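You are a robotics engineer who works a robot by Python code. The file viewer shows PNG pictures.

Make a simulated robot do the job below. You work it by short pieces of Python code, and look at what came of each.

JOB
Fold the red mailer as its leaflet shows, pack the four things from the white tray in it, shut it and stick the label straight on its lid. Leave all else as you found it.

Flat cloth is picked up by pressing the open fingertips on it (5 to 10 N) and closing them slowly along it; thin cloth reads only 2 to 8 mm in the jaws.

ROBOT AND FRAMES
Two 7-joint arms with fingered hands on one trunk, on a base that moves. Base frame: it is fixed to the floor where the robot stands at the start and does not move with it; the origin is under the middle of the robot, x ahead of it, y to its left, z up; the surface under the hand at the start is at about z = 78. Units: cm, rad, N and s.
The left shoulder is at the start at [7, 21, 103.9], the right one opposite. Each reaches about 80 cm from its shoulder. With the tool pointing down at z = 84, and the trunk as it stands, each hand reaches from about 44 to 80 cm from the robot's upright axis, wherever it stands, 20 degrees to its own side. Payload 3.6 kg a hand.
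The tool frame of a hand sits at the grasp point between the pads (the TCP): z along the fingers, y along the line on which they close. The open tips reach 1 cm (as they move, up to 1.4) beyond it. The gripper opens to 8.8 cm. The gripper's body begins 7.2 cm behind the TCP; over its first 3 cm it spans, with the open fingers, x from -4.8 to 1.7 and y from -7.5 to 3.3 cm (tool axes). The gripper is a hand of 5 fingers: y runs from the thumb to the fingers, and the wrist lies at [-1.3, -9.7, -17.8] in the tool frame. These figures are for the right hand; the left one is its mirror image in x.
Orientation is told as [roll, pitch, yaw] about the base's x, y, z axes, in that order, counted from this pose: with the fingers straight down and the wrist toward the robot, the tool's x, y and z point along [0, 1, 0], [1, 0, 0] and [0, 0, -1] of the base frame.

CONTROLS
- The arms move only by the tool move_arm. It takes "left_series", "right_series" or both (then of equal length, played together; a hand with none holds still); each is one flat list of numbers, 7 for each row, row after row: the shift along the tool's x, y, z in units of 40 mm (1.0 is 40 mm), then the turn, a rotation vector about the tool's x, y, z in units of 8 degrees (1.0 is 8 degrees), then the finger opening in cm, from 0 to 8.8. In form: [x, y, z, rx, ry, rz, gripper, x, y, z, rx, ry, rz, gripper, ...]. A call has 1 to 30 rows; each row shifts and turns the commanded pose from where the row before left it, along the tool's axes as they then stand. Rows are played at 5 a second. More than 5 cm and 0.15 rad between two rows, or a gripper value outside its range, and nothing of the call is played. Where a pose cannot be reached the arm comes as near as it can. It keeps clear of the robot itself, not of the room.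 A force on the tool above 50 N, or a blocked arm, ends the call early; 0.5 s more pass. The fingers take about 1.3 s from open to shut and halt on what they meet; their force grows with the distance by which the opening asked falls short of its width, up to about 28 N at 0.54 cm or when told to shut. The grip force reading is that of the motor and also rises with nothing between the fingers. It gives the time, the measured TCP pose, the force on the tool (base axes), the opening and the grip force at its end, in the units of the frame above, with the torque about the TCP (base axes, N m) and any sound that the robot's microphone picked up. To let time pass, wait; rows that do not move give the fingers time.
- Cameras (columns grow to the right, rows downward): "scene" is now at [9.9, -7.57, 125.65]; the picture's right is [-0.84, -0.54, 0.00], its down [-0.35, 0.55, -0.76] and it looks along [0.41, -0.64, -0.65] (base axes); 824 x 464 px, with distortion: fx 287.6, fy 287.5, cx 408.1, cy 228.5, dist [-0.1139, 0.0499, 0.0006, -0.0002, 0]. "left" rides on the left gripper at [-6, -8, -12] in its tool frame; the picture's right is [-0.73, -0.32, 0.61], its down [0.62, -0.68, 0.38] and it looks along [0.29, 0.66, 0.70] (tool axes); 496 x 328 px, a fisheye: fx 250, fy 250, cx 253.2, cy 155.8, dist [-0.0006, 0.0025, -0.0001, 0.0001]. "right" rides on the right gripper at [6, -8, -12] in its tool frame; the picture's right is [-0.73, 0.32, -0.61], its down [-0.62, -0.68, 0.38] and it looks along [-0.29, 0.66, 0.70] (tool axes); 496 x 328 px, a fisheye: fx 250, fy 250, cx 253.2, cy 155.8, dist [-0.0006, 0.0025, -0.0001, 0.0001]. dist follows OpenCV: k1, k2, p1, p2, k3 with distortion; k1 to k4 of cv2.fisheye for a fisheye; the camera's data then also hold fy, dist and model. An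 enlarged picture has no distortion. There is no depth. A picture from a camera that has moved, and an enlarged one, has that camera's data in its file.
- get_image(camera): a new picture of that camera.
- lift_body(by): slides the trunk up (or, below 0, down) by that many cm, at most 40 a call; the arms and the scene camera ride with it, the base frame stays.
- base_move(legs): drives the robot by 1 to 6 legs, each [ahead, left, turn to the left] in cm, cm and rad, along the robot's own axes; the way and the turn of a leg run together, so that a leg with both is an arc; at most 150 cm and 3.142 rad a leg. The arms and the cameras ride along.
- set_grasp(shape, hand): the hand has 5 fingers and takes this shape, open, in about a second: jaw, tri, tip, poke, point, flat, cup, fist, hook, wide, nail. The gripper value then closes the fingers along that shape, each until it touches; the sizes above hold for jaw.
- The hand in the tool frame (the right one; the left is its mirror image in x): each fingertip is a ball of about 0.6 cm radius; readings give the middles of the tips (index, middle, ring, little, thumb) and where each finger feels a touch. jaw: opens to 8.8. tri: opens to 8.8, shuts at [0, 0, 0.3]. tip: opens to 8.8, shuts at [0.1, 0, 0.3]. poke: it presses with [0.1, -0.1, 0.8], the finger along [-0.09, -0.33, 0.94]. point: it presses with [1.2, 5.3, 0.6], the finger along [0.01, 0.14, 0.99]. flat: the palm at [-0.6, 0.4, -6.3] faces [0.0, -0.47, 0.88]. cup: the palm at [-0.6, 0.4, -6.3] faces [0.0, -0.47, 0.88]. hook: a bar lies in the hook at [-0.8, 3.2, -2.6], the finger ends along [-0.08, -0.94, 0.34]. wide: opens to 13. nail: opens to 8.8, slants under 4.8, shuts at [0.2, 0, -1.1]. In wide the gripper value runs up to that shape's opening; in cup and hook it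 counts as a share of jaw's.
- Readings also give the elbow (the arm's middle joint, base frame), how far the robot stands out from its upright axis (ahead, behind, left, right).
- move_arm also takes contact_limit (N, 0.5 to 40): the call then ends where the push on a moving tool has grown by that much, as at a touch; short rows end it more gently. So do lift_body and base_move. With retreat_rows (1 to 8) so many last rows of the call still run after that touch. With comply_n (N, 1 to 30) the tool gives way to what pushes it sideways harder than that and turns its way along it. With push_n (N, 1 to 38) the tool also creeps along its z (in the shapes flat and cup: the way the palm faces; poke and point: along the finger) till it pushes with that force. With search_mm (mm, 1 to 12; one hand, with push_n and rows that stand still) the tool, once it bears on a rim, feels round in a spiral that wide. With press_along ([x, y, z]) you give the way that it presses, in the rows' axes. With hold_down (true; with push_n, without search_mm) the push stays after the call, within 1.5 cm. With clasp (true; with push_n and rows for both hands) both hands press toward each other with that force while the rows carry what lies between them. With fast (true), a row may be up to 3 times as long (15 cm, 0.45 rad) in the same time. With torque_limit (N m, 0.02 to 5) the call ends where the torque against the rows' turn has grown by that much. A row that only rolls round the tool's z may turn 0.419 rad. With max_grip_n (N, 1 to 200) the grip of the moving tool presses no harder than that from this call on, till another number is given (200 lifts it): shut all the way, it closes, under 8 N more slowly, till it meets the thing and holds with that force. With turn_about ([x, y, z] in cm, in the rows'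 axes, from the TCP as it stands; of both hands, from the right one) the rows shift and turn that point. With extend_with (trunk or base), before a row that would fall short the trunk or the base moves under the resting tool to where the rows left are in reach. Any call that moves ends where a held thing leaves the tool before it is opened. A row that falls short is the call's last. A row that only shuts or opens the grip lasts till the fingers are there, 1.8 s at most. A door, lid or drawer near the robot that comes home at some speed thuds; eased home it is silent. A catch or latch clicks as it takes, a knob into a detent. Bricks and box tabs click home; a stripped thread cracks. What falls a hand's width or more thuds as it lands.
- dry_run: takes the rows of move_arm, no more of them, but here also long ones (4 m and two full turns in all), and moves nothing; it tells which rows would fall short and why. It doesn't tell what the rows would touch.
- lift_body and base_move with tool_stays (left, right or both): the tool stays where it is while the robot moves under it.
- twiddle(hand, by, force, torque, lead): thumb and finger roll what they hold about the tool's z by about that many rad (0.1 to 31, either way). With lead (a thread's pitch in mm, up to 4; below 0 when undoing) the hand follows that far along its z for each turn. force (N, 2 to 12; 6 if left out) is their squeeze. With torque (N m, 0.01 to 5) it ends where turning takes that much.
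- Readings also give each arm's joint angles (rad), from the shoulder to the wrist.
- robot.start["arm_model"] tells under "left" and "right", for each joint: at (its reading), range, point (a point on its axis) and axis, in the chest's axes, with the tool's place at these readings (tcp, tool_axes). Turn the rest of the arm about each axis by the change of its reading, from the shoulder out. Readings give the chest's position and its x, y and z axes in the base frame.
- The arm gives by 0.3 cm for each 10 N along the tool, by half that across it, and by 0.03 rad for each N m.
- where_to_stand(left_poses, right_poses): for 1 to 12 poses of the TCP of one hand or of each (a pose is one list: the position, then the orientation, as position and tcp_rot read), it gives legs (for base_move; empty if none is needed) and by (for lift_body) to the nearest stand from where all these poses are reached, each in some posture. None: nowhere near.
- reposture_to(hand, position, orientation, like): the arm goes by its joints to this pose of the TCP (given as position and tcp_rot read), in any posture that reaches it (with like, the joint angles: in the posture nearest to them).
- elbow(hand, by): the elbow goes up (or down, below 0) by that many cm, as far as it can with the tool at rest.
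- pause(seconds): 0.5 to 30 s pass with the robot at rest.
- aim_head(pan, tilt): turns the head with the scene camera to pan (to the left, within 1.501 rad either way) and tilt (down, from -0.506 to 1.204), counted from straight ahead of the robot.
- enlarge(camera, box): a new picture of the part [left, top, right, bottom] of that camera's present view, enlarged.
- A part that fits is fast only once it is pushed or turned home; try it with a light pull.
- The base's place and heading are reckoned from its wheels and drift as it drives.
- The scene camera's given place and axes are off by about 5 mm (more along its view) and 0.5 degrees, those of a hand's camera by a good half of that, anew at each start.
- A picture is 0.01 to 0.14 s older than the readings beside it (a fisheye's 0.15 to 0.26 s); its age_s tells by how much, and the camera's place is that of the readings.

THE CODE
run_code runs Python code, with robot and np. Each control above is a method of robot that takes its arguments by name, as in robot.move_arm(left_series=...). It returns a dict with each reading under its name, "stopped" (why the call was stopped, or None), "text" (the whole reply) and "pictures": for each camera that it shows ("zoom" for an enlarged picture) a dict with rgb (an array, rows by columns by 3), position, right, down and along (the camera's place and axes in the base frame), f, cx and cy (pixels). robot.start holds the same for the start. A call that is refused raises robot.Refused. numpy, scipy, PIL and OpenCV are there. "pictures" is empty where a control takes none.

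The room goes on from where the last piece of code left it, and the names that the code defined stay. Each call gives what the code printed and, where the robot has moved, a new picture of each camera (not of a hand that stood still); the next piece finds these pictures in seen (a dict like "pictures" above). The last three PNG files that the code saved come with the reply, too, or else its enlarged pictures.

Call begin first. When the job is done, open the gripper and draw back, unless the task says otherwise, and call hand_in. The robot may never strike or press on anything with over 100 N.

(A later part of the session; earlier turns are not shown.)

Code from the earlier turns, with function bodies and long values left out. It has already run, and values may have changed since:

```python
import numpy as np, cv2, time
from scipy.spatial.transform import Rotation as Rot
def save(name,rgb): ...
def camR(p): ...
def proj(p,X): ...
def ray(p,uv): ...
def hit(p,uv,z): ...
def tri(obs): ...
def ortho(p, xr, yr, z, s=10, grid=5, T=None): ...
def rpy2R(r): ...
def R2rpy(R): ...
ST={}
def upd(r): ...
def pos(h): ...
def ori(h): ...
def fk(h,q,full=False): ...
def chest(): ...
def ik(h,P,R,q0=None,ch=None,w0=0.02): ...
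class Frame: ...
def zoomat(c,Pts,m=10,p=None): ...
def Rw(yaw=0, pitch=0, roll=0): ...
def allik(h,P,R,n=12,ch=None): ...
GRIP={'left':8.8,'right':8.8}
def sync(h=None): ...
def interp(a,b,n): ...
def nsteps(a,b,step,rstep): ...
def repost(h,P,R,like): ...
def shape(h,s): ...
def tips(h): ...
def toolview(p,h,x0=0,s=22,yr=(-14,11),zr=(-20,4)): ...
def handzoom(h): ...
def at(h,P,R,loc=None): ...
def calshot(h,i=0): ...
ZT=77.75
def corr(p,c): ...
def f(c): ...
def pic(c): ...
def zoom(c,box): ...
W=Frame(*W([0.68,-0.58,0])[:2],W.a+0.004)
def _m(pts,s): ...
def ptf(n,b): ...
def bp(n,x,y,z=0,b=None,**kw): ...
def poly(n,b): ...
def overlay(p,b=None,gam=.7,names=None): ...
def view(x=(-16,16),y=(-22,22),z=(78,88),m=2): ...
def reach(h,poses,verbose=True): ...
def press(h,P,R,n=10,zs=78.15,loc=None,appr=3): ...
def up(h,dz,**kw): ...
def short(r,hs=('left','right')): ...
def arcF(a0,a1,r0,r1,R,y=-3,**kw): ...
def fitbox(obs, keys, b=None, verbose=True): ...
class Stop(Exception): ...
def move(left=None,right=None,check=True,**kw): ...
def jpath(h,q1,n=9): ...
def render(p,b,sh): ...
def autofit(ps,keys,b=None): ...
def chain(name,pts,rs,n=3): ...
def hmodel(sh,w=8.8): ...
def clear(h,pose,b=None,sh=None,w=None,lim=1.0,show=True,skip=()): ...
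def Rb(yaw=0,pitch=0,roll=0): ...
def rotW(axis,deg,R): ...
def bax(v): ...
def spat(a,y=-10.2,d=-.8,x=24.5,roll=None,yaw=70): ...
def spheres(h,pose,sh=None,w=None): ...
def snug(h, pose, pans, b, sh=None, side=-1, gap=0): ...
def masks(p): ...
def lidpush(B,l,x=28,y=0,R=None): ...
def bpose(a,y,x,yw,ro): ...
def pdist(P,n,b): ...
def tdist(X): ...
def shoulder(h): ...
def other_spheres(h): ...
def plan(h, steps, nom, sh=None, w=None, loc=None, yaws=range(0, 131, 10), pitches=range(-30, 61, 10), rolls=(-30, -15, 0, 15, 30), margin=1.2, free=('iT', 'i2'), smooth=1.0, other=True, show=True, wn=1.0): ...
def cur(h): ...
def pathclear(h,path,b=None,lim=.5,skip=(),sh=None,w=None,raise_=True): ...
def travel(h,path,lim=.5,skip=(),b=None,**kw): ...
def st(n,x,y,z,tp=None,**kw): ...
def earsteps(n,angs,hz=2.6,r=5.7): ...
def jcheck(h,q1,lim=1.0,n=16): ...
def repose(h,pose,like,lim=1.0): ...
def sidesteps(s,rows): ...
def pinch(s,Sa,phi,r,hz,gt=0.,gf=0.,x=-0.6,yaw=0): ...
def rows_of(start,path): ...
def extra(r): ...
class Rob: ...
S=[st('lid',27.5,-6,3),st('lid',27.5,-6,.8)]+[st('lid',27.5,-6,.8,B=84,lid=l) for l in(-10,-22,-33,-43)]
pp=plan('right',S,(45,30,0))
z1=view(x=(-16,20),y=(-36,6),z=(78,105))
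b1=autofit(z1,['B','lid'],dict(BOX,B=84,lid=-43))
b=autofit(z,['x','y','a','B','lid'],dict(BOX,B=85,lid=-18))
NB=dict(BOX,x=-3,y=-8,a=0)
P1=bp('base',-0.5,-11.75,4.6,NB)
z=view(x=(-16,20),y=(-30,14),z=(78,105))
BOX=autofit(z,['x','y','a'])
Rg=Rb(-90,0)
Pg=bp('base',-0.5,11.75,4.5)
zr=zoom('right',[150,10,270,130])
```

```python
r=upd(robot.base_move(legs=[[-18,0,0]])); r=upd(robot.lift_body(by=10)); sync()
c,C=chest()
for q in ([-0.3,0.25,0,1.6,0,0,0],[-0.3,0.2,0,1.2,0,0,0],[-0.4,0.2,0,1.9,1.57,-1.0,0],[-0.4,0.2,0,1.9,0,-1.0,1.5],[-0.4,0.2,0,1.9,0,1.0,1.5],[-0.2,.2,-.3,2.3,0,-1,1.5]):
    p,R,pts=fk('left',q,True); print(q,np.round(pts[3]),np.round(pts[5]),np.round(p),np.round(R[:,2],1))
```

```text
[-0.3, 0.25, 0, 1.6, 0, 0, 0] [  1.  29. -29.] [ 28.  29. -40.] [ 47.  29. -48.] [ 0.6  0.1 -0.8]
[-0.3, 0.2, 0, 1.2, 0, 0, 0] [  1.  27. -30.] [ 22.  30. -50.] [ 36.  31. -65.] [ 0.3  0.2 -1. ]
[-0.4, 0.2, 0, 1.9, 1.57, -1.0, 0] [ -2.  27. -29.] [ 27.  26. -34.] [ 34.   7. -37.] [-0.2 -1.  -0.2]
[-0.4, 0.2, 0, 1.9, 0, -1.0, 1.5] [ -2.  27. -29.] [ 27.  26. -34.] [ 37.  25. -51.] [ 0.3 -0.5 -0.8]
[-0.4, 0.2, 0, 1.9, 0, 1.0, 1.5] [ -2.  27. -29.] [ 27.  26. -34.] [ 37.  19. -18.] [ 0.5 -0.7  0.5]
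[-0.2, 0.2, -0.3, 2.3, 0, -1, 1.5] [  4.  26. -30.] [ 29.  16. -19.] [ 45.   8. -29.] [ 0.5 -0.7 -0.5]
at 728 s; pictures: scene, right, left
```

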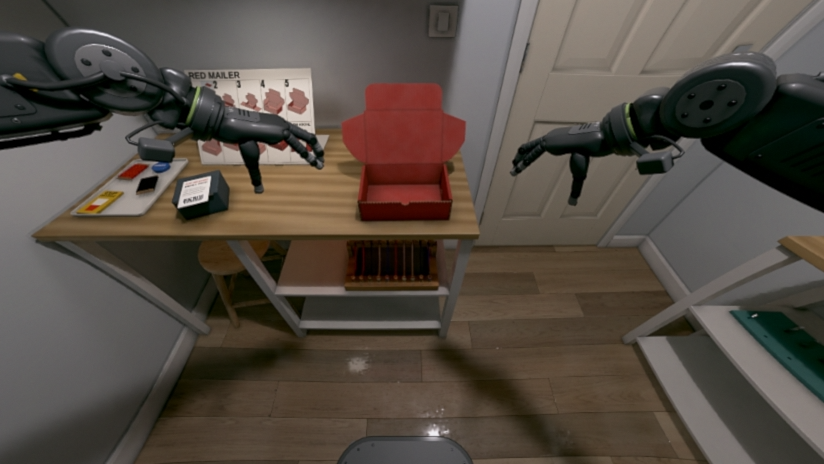

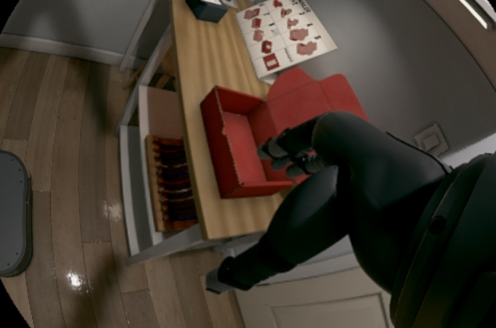

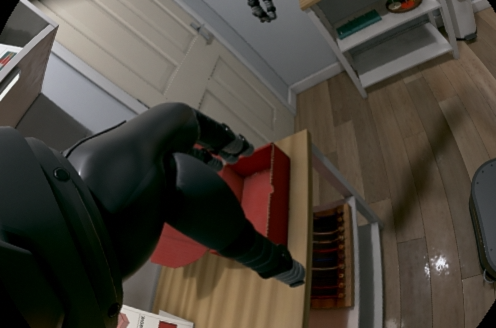

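```python
def jgo(h,q):
    c,C=chest(); p,R=fk(h,q); 
    r=upd(robot.reposture_to(hand=h,position=[float(x) for x in C@p+c],orientation=[float(x) for x in R2rpy(C@R)],like=[float(x) for x in q])); sync(h); print(r['stopped'],ST[h+'_joint angles'],ST['stands out'])
QA=np.array([0.5,0.6,-0.7,2.0,0.9,-0.9,0.5]); QT=np.array([-0.7,0.2,0,1.8,0.5,-0.9,0.6])
jpath('left',QA,6); jgo('left',QA); jpath('left',QT,6); jgo('left',QT)
```

```text
[-29.   9. 109.] [-33.  21. 125.] [-56.  40. 125.]
[-28.  -2. 111.] [-32.  16. 121.] [-51.  38. 122.]
[-25.  -8. 113.] [-32.  11. 116.] [-48.  36. 116.]
[-22.  -9. 110.] [-32.   8. 111.] [-47.  33. 108.]
[-22.  -8. 100.] [-34.   7. 107.] [-49.  31. 100.]
[-28.  -6.  90.] [-35.   9. 102.] [-55.  29.  94.]
None [0.492, 0.607, -0.696, 2.011, 0.899, -0.901, 0.503] [55.5, 26.7, 44.4, 56.1]
[-28.  -6.  90.] [-36.   9. 102.] [-55.  29.  94.]
[-30.  -4.  84.] [-37.  10.  96.] [-60.  27.  90.]
[-33.  -2.  77.] [-41.  12.  90.] [-66.  25.  88.]
[-39.   2.  69.] [-46.  14.  84.] [-73.  24.  87.]
[-48.   6.  62.] [-53.  16.  79.] [-80.  22.  88.]
[-59.  10.  57.] [-62.  19.  75.] [-87.  20.  91.]
None [-0.705, 0.204, 0.0, 1.803, 0.504, -0.895, 0.602] [54.8, 26.7, 32.6, 56.0]
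at 736 s; pictures: scene, left
```

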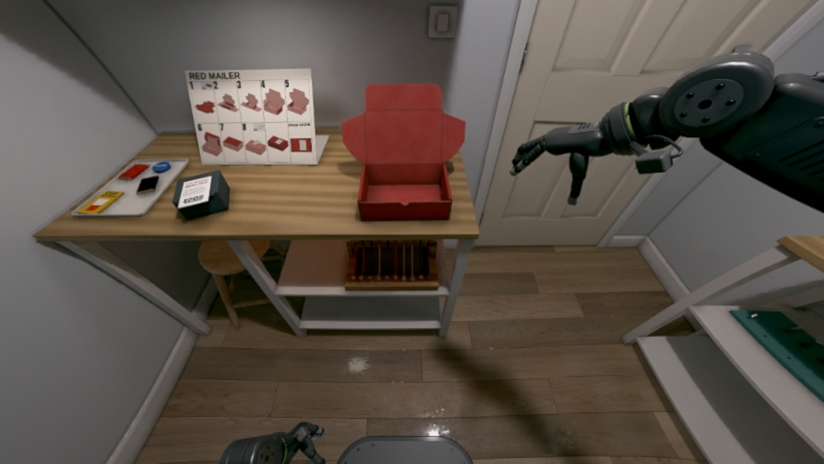

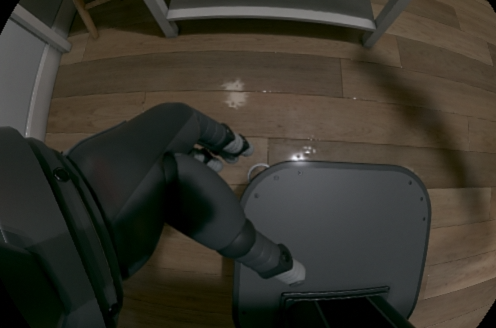

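```python
def where():
    x,y,a=ST['robot x, y, heading']; p=W.inv([x,y,0]); return np.array([p[0],p[1],np.degrees(a-W.a)])
def drive(x,y,hd,turn_first=False,**kw):
    x0,y0,h0=where(); d=np.array([x-x0,y-y0,0]); dh=float(np.radians(hd-h0))
    loc=Rot.from_euler('z',-(hd if turn_first else h0),degrees=True).apply(d); tr=[float(loc[0]),float(loc[1]),0]
    legs=[[0,0,dh],tr] if turn_first else [tr,[0,0,dh]]
    legs=[l for l in legs if abs(l[0])+abs(l[1])>.3 or abs(l[2])>.01]
    r=upd(robot.base_move(legs=legs,**kw)); sync(); print('at',np.round(where(),1),r['stopped'] or ''); return r
drive(-62,48,30); drive(-51,50,30)
upd(robot.aim_head(pan=0.02,tilt=0.85))
z=view(x=(-8,26),y=(68,94),z=(78,82)); save('a.png',ortho(z,(-10,28),(64,96),ZT+1.0,s=24,grid=5,T=W)); save('b.png',z['rgb']); zt=z
```

```text
at [-62.4  47.1  29.3] 
at [-51.   49.9  29.9]
at 747 s; pictures: scene, right, left, a.png, b.png
```

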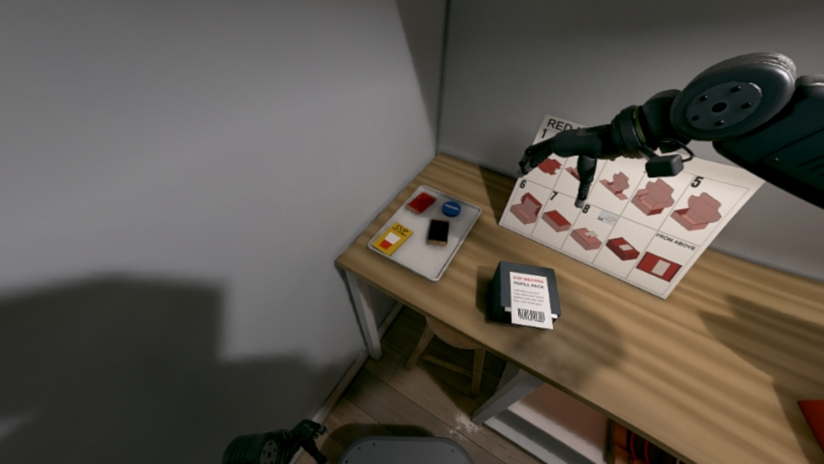

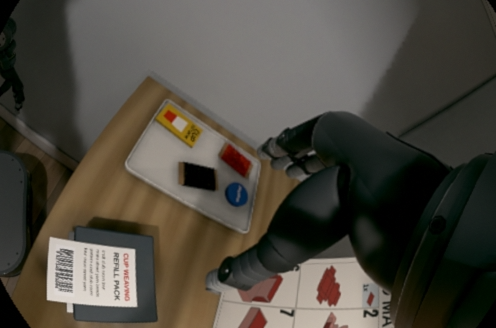

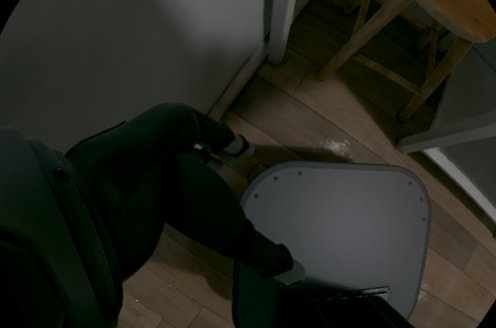

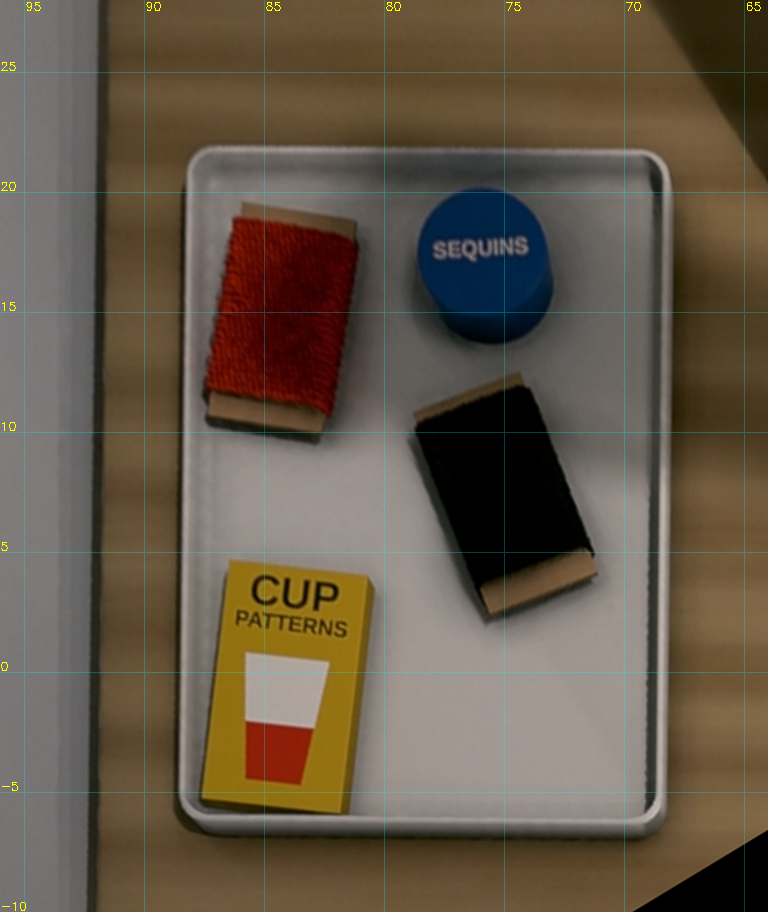

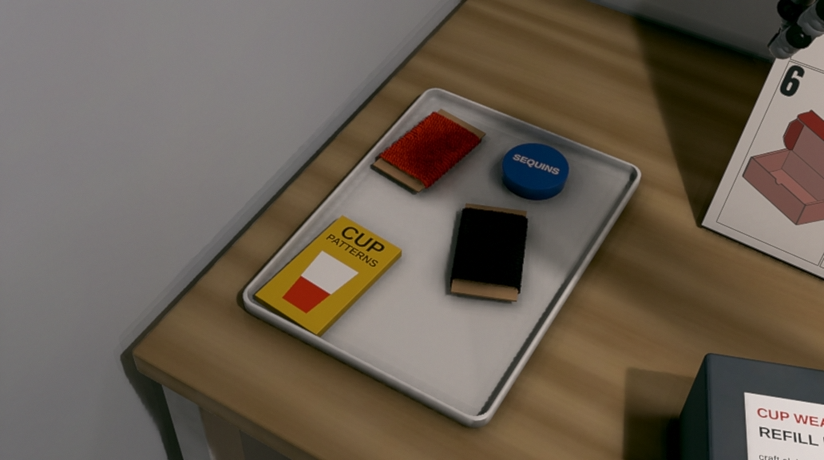

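```python
p=pic('scene')
print(np.round(W.inv(hit(p,[[478,422],[407,365],[476,395],[376,358],[320,415]],0)),1))
print('base corners',np.round(W.inv(hit(p,[[462,450],[350,445],[405,436]],14)),1))
move(right=[([-3,62,104],Rw(75,0))]); print(ST['right_joint angles'])
zr=zoomat('right',W([[x,y,78] for x in(-7,22) for y in(68,89)]),m=0); save('a.png',cv2.resize(zr['rgb'],None,fx=2,fy=2,interpolation=cv2.INTER_CUBIC))
```

```text
[[-11.5  39.1   0. ]
 [ -6.9  75.8   0. ]
 [ -2.6  43.9   0. ]
 [-11.6  89.6   0. ]
 [-43.1  96.    0. ]]
base corners [[-25.1  42.4  14. ]
 [-44.1  76.7  14. ]
 [-31.7  61.7  14. ]]
R tip=[ -2.04  66.99 103.77] F=[-0.7  0.3  0.5] w=8.10 g=0.1 |   
[1.522, 0.986, -1.306, 2.072, 1.454, -1.164, 0.326]
at 750 s; pictures: scene, right, a.png
```

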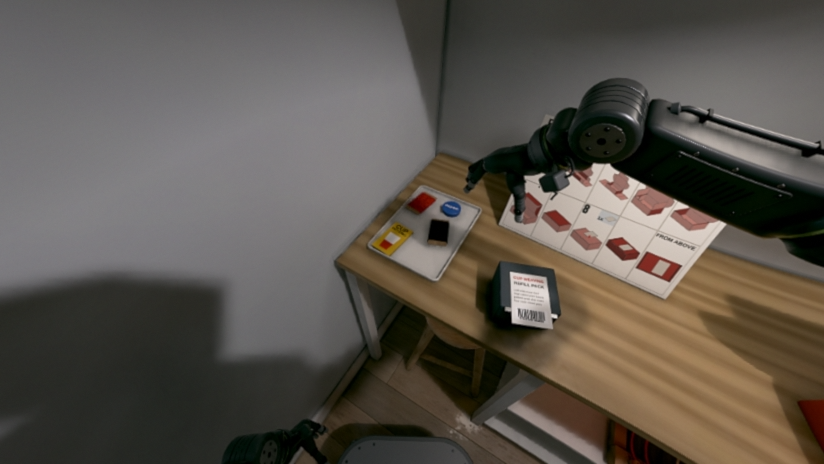

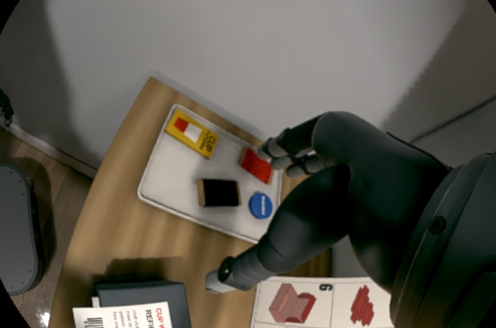

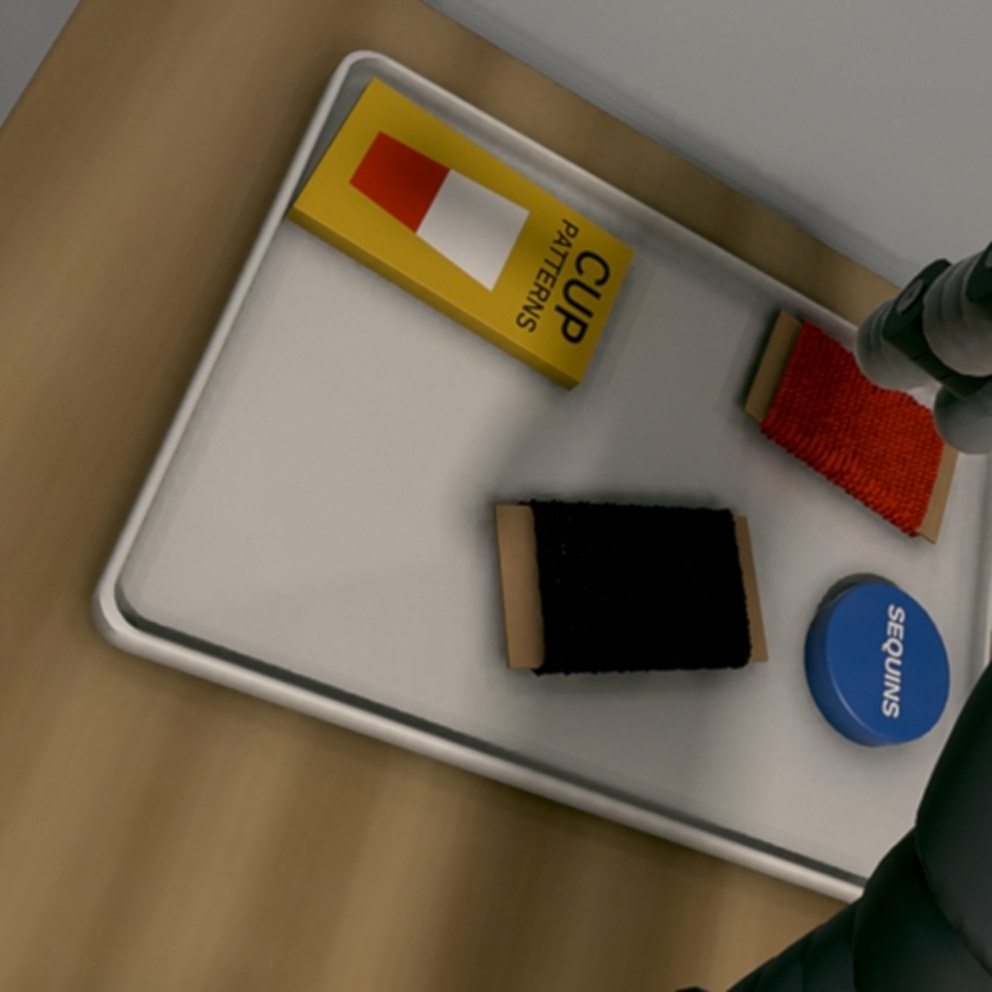

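```python
pairs={'bk far-left':((342,216),(634,248)),'bk far-right':((401,248),(575,375)),'bk near-left':((254,295),(374,78)),'bk near-right':((319,330),(294,206)),'bk far-right bottom':((401,255),(571,390)),
'blk card near-left':((451,292),(496,505)),'blk card near-right':((517,301),(508,668)),'blk card far-right':((527,210),(767,659)),'blk card far-left':((466,203),(747,517)),
'red card near-right':((416,190),(745,409)),'red card far-right':((486,132),(935,542)),'red card near-left':((372,164),(784,311)),'tin top':((536,163),(886,661)),'tray near-right':((477,421),(101,615))}
for k,(a,b_) in pairs.items():
    X,e=tri([(zt,a),(zr,np.array(b_)/2)]); print(k,np.round(W.inv(X),2),np.round(e,2))
```

```text
bk far-left [ 5.07 86.73 78.31] [0.15 0.15]
bk far-right [ 4.08 80.76 78.82] [0. 0.]
bk near-left [-4.87 88.02 78.12] [0.07 0.07]
bk near-right [-5.62 81.72 78.97] [0.05 0.05]
bk far-right bottom [ 4.61 81.06 77.37] [0.06 0.06]
blk card near-left [ 3.04 75.87 77.9 ] [0.06 0.06]
blk card near-right [ 4.72 71.26 77.98] [0.01 0.01]
blk card far-right [13.3  74.58 78.04] [0.01 0.01]
blk card far-left [11.71 79.21 77.83] [0.07 0.07]
red card near-right [11.07 83.43 77.56] [0.03 0.03]
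red card far-right [19.81 81.57 78.  ] [0.06 0.06]
red card near-left [11.82 88.1  77.65] [0.13 0.13]
tin top [17.69 75.94 78.74] [0.08 0.08]
tray near-right [-5.86 68.98 78.06] [0.08 0.08]
at 750 s; pictures: none, as the robot has not moved
```

```python
move(right=[([-8,58,108],Rw(75,0))],quiet=True)
drive(-45.5,52,38); r=upd(robot.lift_body(by=-10)); sync(); print(ST['stands out'],np.round(shoulder('right'),1),np.round(W.inv(pos('right')),1))
upd(robot.aim_head(pan=-0.05,tilt=0.8))
move(right=[([-6,60,100],Rw(70,0))],quiet=True)
z=view(x=(-8,23),y=(68,90),z=(78,80)); save('a.png',ortho(z,(-9,23),(66,92),79.3,s=30,grid=2,T=W)); zt=z
```

```text
at [-45.9  52.1  37.7] 
[48.3, 26.7, 32.5, 54.2] [-27.1  39.8 106.4] [-4.  66.  97.8]
at 760 s; pictures: scene, right, left, a.png
```

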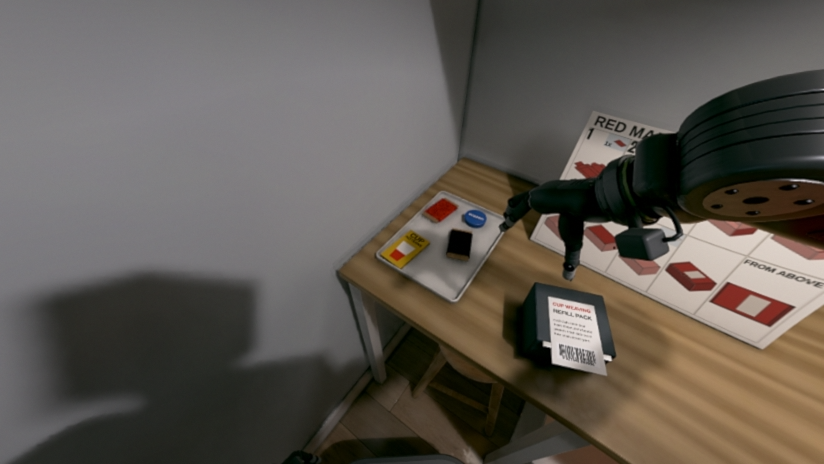

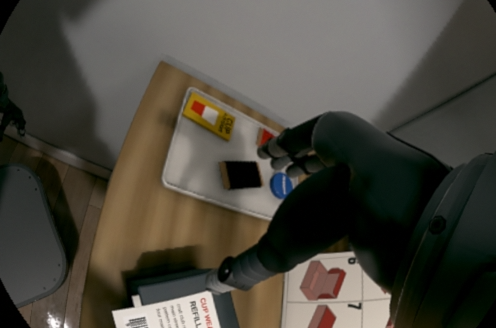

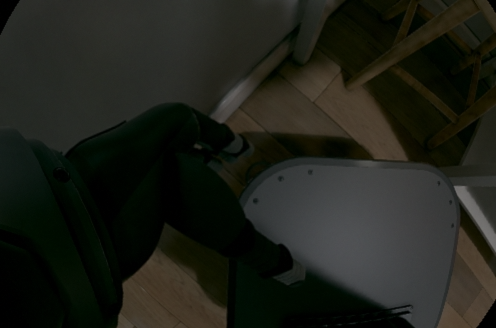

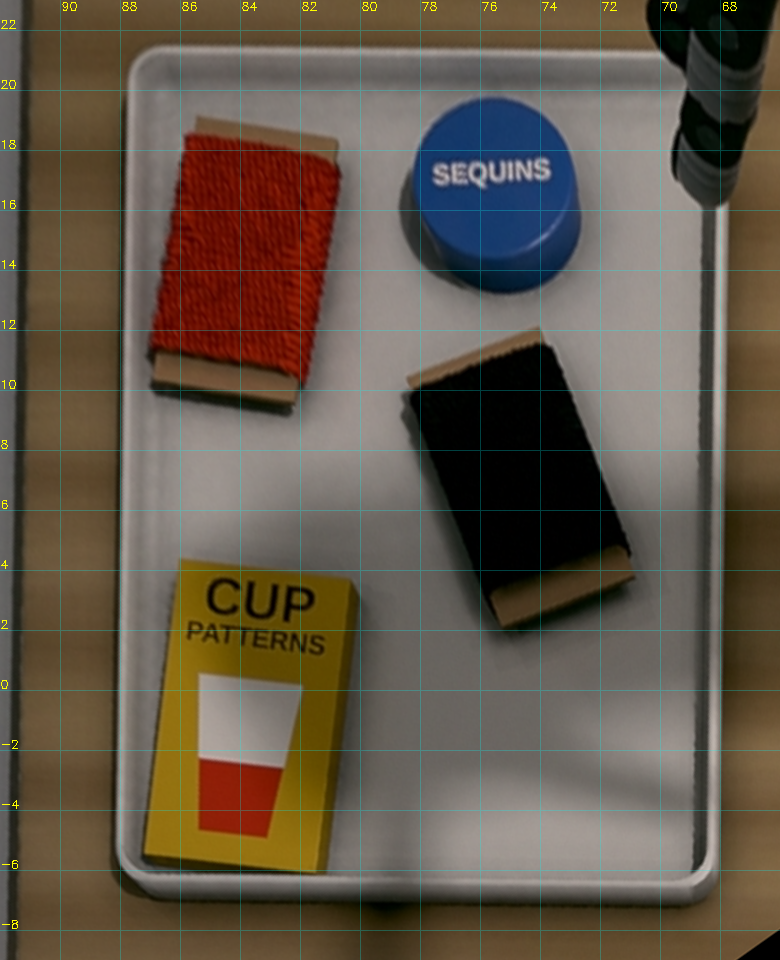

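```python
shape('right','tri'); GRIP['right']=8.8
Rk=Rw(83,0); Pk=np.array([1.7,82.95,0])
move(right=[([-2,74,94],Rk,6.8),(Pk+[0,0,84],Rk,6.8)]); sync('right')
move(right=[(Pk+[0,0,81.0],Rk,6.8)],contact_limit=3); print(tips('right')[[0,1,4]],ST['right_joint angles'],np.round(W.inv(ST['right_elbow'])))
def mark(z,pts,col=(0,255,0),gam=.7):
    im=(255*(z['rgb']/255.)**gam).astype(np.uint8).copy()
    for P in pts:
        uv=proj(z,W(P)); cv2.drawMarker(im,(int(uv[0]),int(uv[1])),col,0,10,1)
    return im
BK=[[4.35,86.0,79.3],[3.7,80.35,79.3],[-5.55,87.25,79.3],[-6.1,81.5,79.3]]
z=view(x=(-6,6),y=(78,90),z=(78,83)); zr=zoomat('right',W([[x,y,80] for x in(-6,6) for y in(78,89)]),m=5)
save('a.png',np.hstack([mark(z,BK+list(tips('right')[[0,1,4]])),mark(zr,BK+list(tips('right')[[0,1,4]]))[:460]]))
```

```text
R tip=[ 1.25 87.09 83.81] F=[-0.7 -0.1  0.5] w=6.72 g=0.0 |   
R tip=[ 1.76 86.96 80.38] F=[-0.4  0.3 -0.4] w=6.72 g=0.0 |   
[[ 1.76236771 86.95598405 80.37979161]
 [ 3.19862215 86.83262835 80.48588853]
 [ 1.46038752 78.96928512 80.46193806]] [1.353, 0.614, -1.515, 1.655, 1.187, -0.89, 0.337] [  3.  44. 101.]
at 768 s; pictures: scene, right, a.png
```

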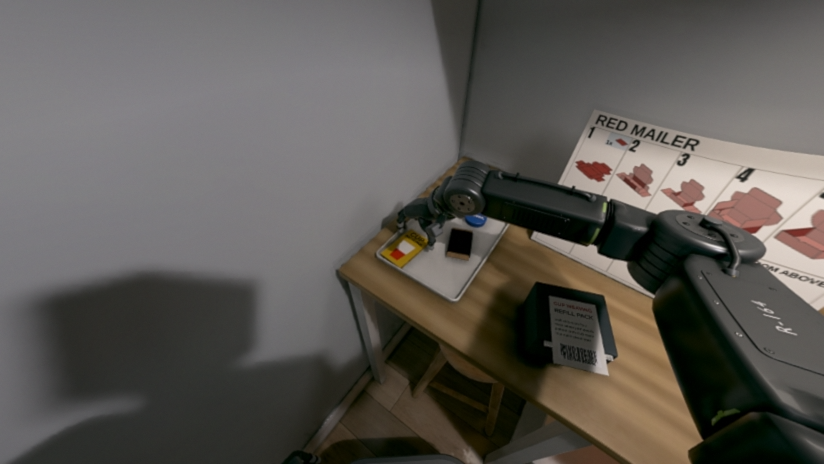

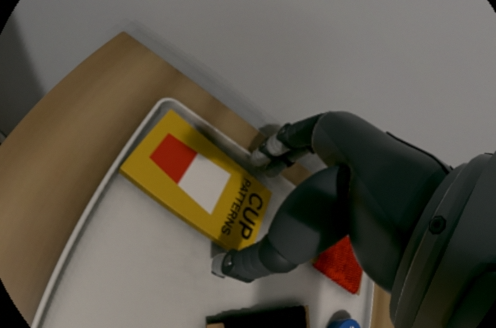

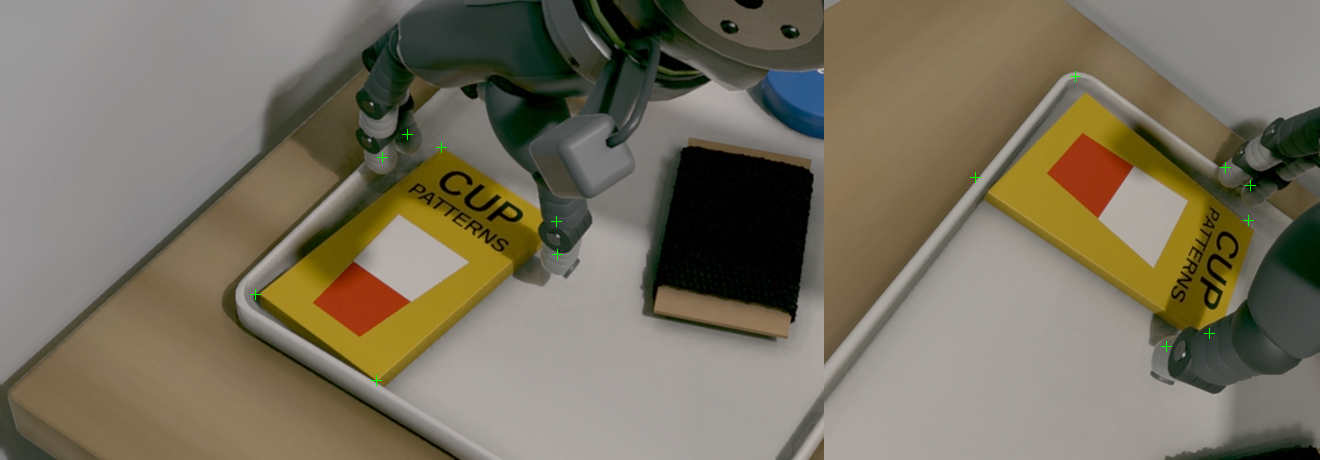

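```python
r=move(right=[(Pk+[-.2,.1,80.4],Rk,6.8),(Pk+[-.2,.1,78.8],Rk,6.8)],step=.25,contact_limit=2.5); print(tips('right')[[0,1,4]])
z=view(x=(-6,6),y=(78,90),z=(78,83)); zr=zoomat('right',W([[x,y,80] for x in(-6,6) for y in(78,89)]),m=5)
save('a.png',np.hstack([mark(z,BK),mark(zr,BK)[:460]]))
```

```text
R tip=[ 1.49 87.03 78.97] F=[1.4 0.5 0.5] w=6.69 g=0.0 T=[None, [-0.73, 4.74, -0.02], None, None, None] |  STOP:stopped in row 9 (right hand): the force on the tool changed by as much as was asked; the  
[[ 1.49075459 87.03425439 78.96769788]
 [ 2.83463801 86.82091673 79.00325626]
 [ 1.18076894 79.04771426 79.03392264]]
at 770 s; pictures: scene, right, a.png
```

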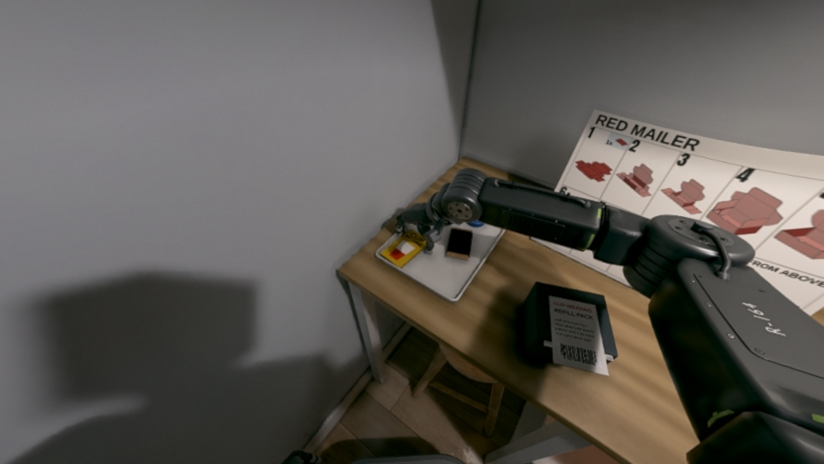

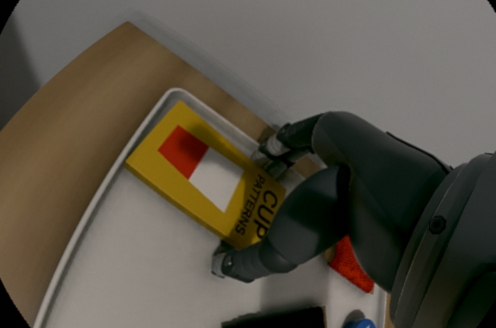

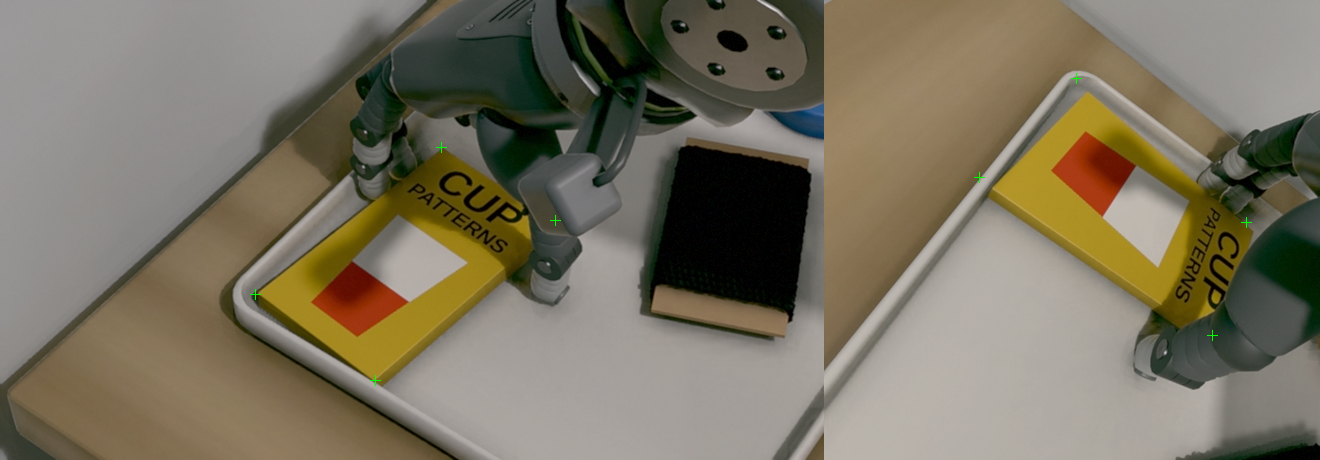

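```python
up('right',[0,-.45,0],step=.2,quiet=True)
r=up('right',-.45,step=.15,contact_limit=3)
r=move(right=[(None,None,0)],hold=4,max_grip_n=12)
r=up('right',[.3,-.5,3],step=.6,contact_limit=8)
z=view(x=(-6,6),y=(78,90),z=(78,85)); zr=zoomat('right',W([[x,y,82] for x in(-6,6) for y in(78,89)]),m=5)
save('a.png',np.hstack([mark(z,[]),mark(zr,[])[:460]]))
```

```text
R tip=[ 1.66 86.7  78.86] F=[0.6 0.4 1.3] w=6.69 g=0.1 T=[None, [-0.97, 3.9, 0.77], None, None, None] |  STOP:stopped in row 3 (right hand): the force on the tool changed by as much as was asked; the  
R tip=[ 1.47 85.9  79.02] F=[1.2 0.1 2.5] w=5.27 g=12.4 T=[[0.71, 3.03, 0.4], [-0.79, 3.03, 0.46], None, None, [0.02, -2.91, 0.27]] |   
R tip=[ 1.68 85.73 81.87] F=[-0.5 -0.1  0.2] w=5.27 g=11.9 T=[[0.76, 3.1, 0.4], [-0.67, 3.04, 0.29], None, None, [0.05, -2.81, 0.25]] |
at 776 s; pictures: scene, right, a.png
```

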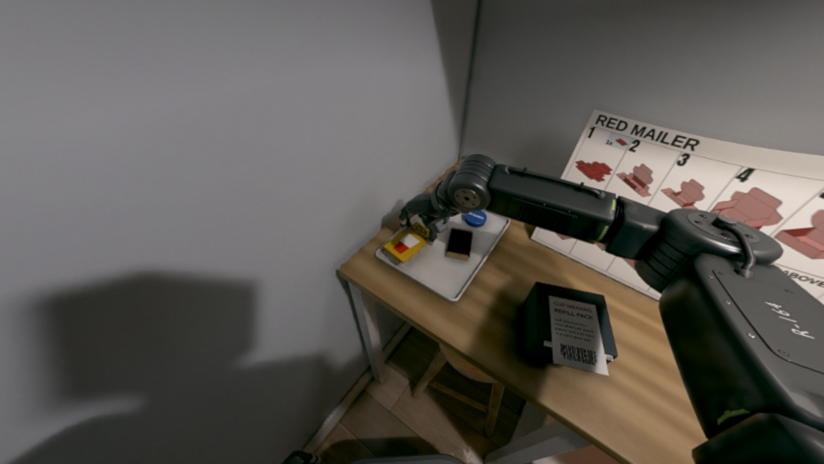

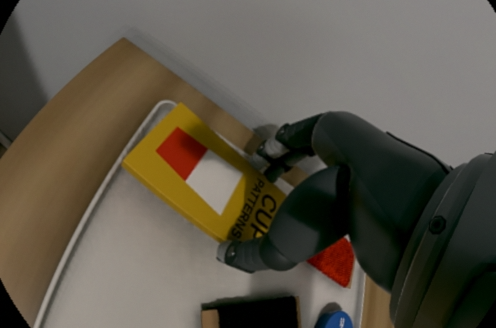

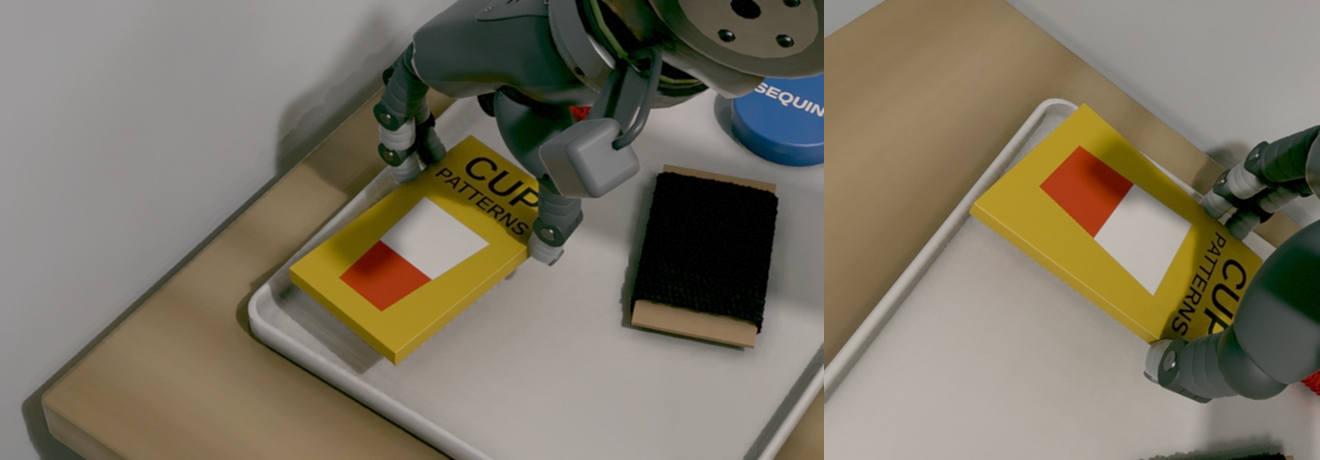

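```python
def to_box():
    R=cur('right')[1]
    up('right',8,step=2,quiet=True)
    move(right=[([-1,72,97],R),([-3,66,98],Rw(85,0))],step=2,rstep=.08)
    drive(-52,-13,15,turn_first=True); upd(robot.aim_head(pan=-0.15,tilt=0.85))
    global BOX
    z=view(x=(-14,20),y=(-28,12),z=(78,105)); BOX=autofit(z,['x','y','a']); return z
z=to_box(); save('a.png',overlay(z)); print(ST['right_joint angles'])
```

```text
R tip=[-3.36 69.39 97.77] F=[0.2 0.3 0.1] w=5.36 g=11.9 T=[[0.73, 3.07, 0.39], [-0.7, 2.98, 0.33], None, None, [0.11, -2.74, 0.28]] |   
at [-50.3 -13.   17.1] 
fit {'x': -1.3, 'y': -8.05, 'a': 0.71} 9854
[1.611, 1.122, -1.26, 2.251, 1.59, -1.229, 0.349]
at 787 s; pictures: scene, right, left, a.png
```

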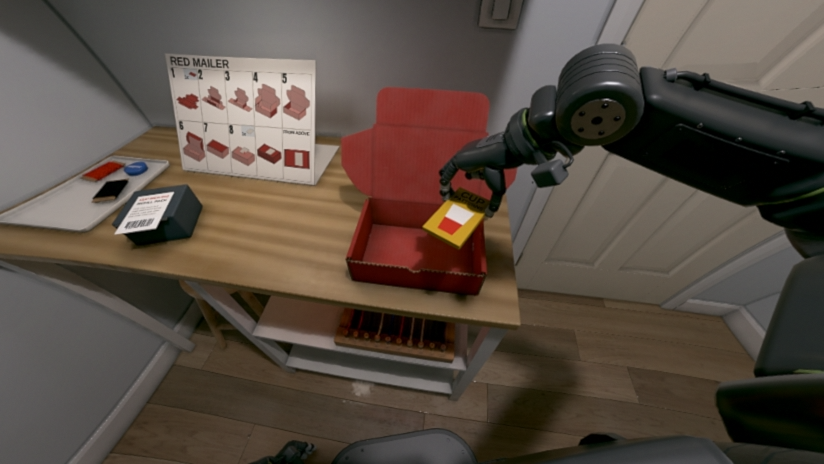

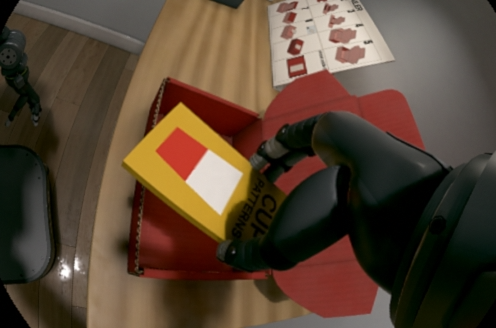

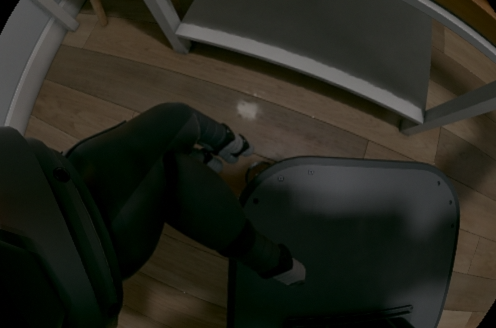

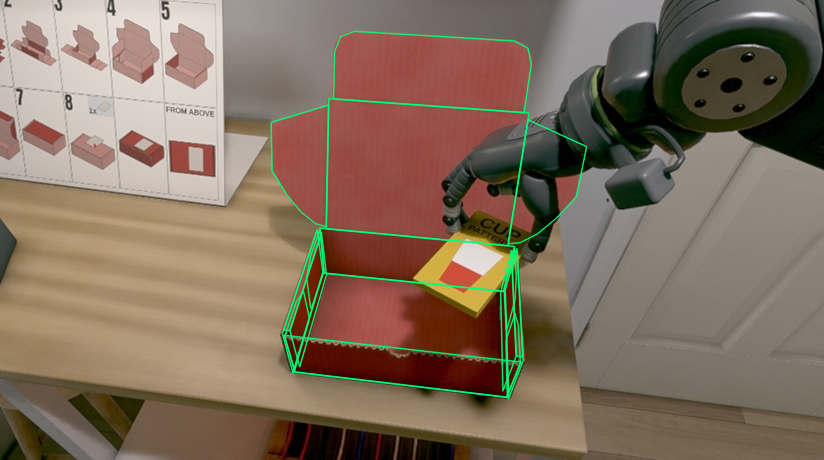

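```python
REF=dict(x=-2.0,y=-8.1,a=-3.4)
def anchor():
    global W
    da=np.radians(BOX['a']-REF['a']); Pb=W([BOX['x'],BOX['y'],0]); a=W.a+da
    o=Pb-Rot.from_euler('z',a).apply([REF['x'],REF['y'],0]); W=Frame(o[0],o[1],a); BOX.update(REF)
anchor(); print(where())
def place(x,y,zt,wopen,yaw=89,wnow=5.6):
    R=Rb(yaw,0); P=bp('base',x,y,0)+[0,0,0]; P[2]=zt
    hi=P.copy(); hi[2]=90
    print(pathclear('right',[(hi+[-1,0,4],R),(hi,R),(P,R)],w=wopen,lim=.3,raise_=False))
    move(right=[(hi+[-1,0,4],R),(hi,R)],step=2,rstep=.08,quiet=True); sync('right')
    move(right=[(P+[0,0,1.2],R)],step=1.5,contact_limit=4,quiet=True)
    r=move(right=[(P+[0,0,-.6],R)],step=.2,contact_limit=2.2)
    move(right=[(None,None,wopen)],hold=3,quiet=True)
    up('right',3,step=.7,contact_limit=4,quiet=True); up('right',[-1,0,10],contact_limit=4,quiet=True)
    move(right=[(bp('base',-4,-10,20),Rb(68,0))],quiet=True)
    z=view(x=(-12,10),y=(-22,6),z=(78,88)); save('a.png',mark(z,[]))
place(2.9,3.9,79.3,7.0)
```

```text
[-51.24969006  -9.51802731  13.02143807]
{}
R tip=[ 0.66 -0.87 78.99] F=[ 0.4 -0.6  0.6] w=5.24 g=12.4 T=[[0.76, 3.11, 0.34], [-0.72, 3.06, 0.43], None, None, [-0.04, -2.85, 0.34]] |  STOP:stopped in row 8 (right hand): the force on the tool changed by as much as was asked; the
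at 806 s; pictures: scene, right, a.png
```

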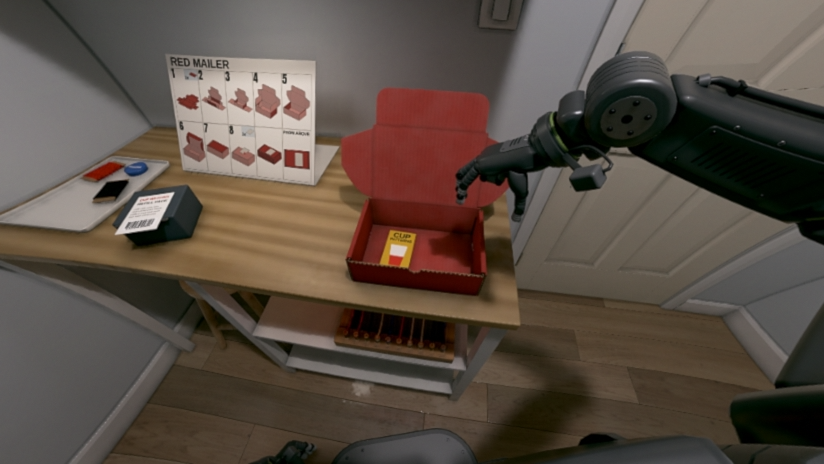

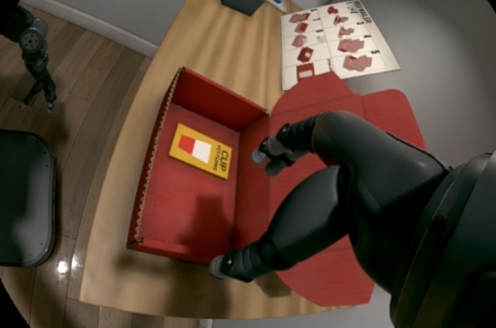

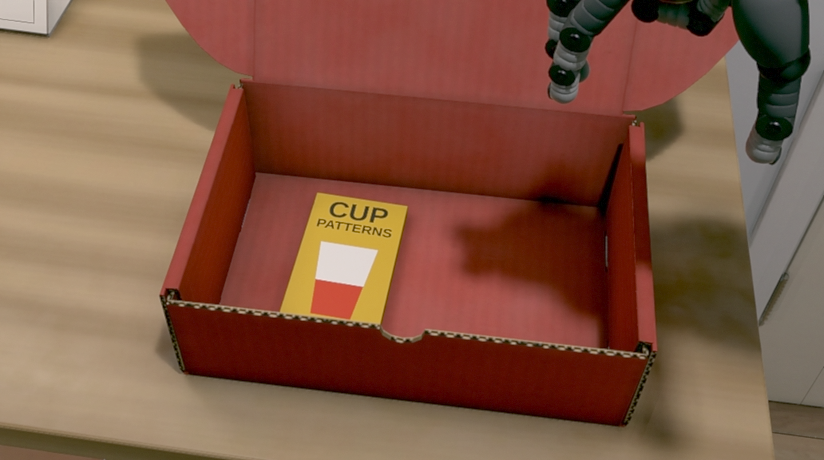

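```python
def to_tray():
    move(right=[(W.inv(pos('right'))+[-2,0,2],Rw(70,0))],quiet=True)
    drive(-56,40,13); drive(-47,48,37,turn_first=True); upd(robot.aim_head(pan=-0.0,tilt=0.8))
    z=view(x=(-10,25),y=(64,94),z=(78,80)); return z
zt=to_tray(); save('a.png',ortho(zt,(-10,25),(62,94),79.2,s=25,grid=2,T=W)); print(np.round(W.inv(pos('right'))))
```

```text
at [-55.6  39.8  12.4] 
at [-46.3  47.6  36.2] 
[ -4.  57. 100.]
at 814 s; pictures: scene, right, left, a.png
```

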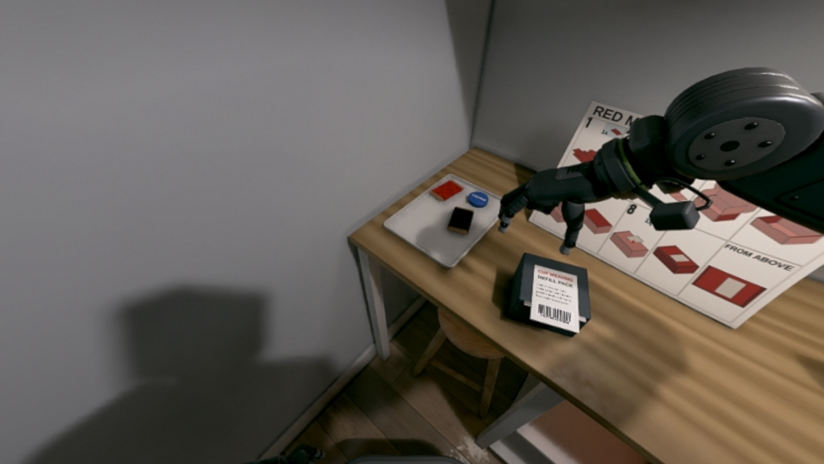

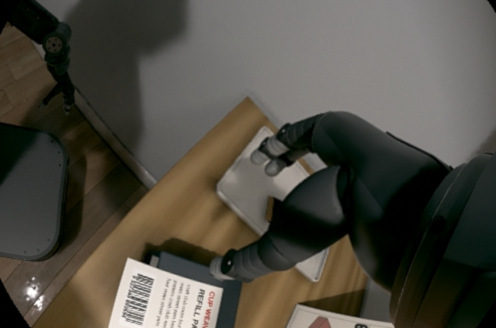

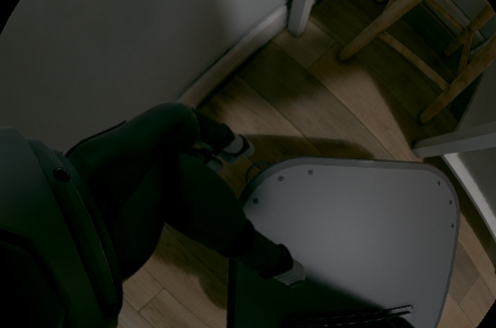

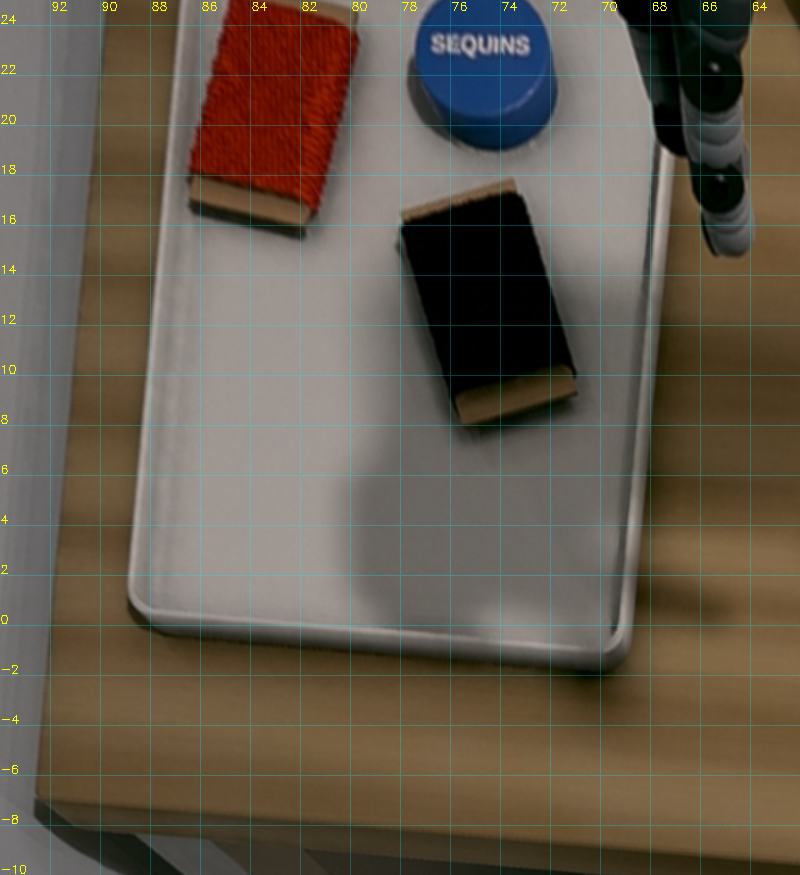

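```python
def reanchor(now,ref):
    global W
    A=W(np.c_[np.array(now,float),np.zeros(len(now))])[:,:2]; B=np.array(ref,float); a0=A.mean(0); b0=B.mean(0); H=(B-b0).T@(A-a0)
    ang=np.arctan2(H[0,1]-H[1,0],H[0,0]+H[1,1]); o=a0-Rot.from_euler('z',ang).apply([b0[0],b0[1],0])[:2]; W=Frame(o[0],o[1],ang); print('anchored',np.round(where(),1))
WB=W
reanchor([(0.2,88.9),(-1.5,69.0),(23.1,74.7),(16.4,78.0),(9.3,71.0)],[(-6.4,88.1),(-6.9,68.1),(17.1,75.5),(10.4,78.4),(3.8,70.9)])
drive(-46,52,39); WT=W
zt=view(x=(-8,23),y=(66,90),z=(78,80)); save('a.png',ortho(zt,(-2,23),(66,92),79.1,s=30,grid=2,T=W)); print(np.round(W.inv(pos('right'))))
```

```text
anchored [-50.1  43.9  40.1]
at [-46.5  51.7  38.6] 
[ -4.  63. 100.]
at 816 s; pictures: scene, right, left, a.png
```

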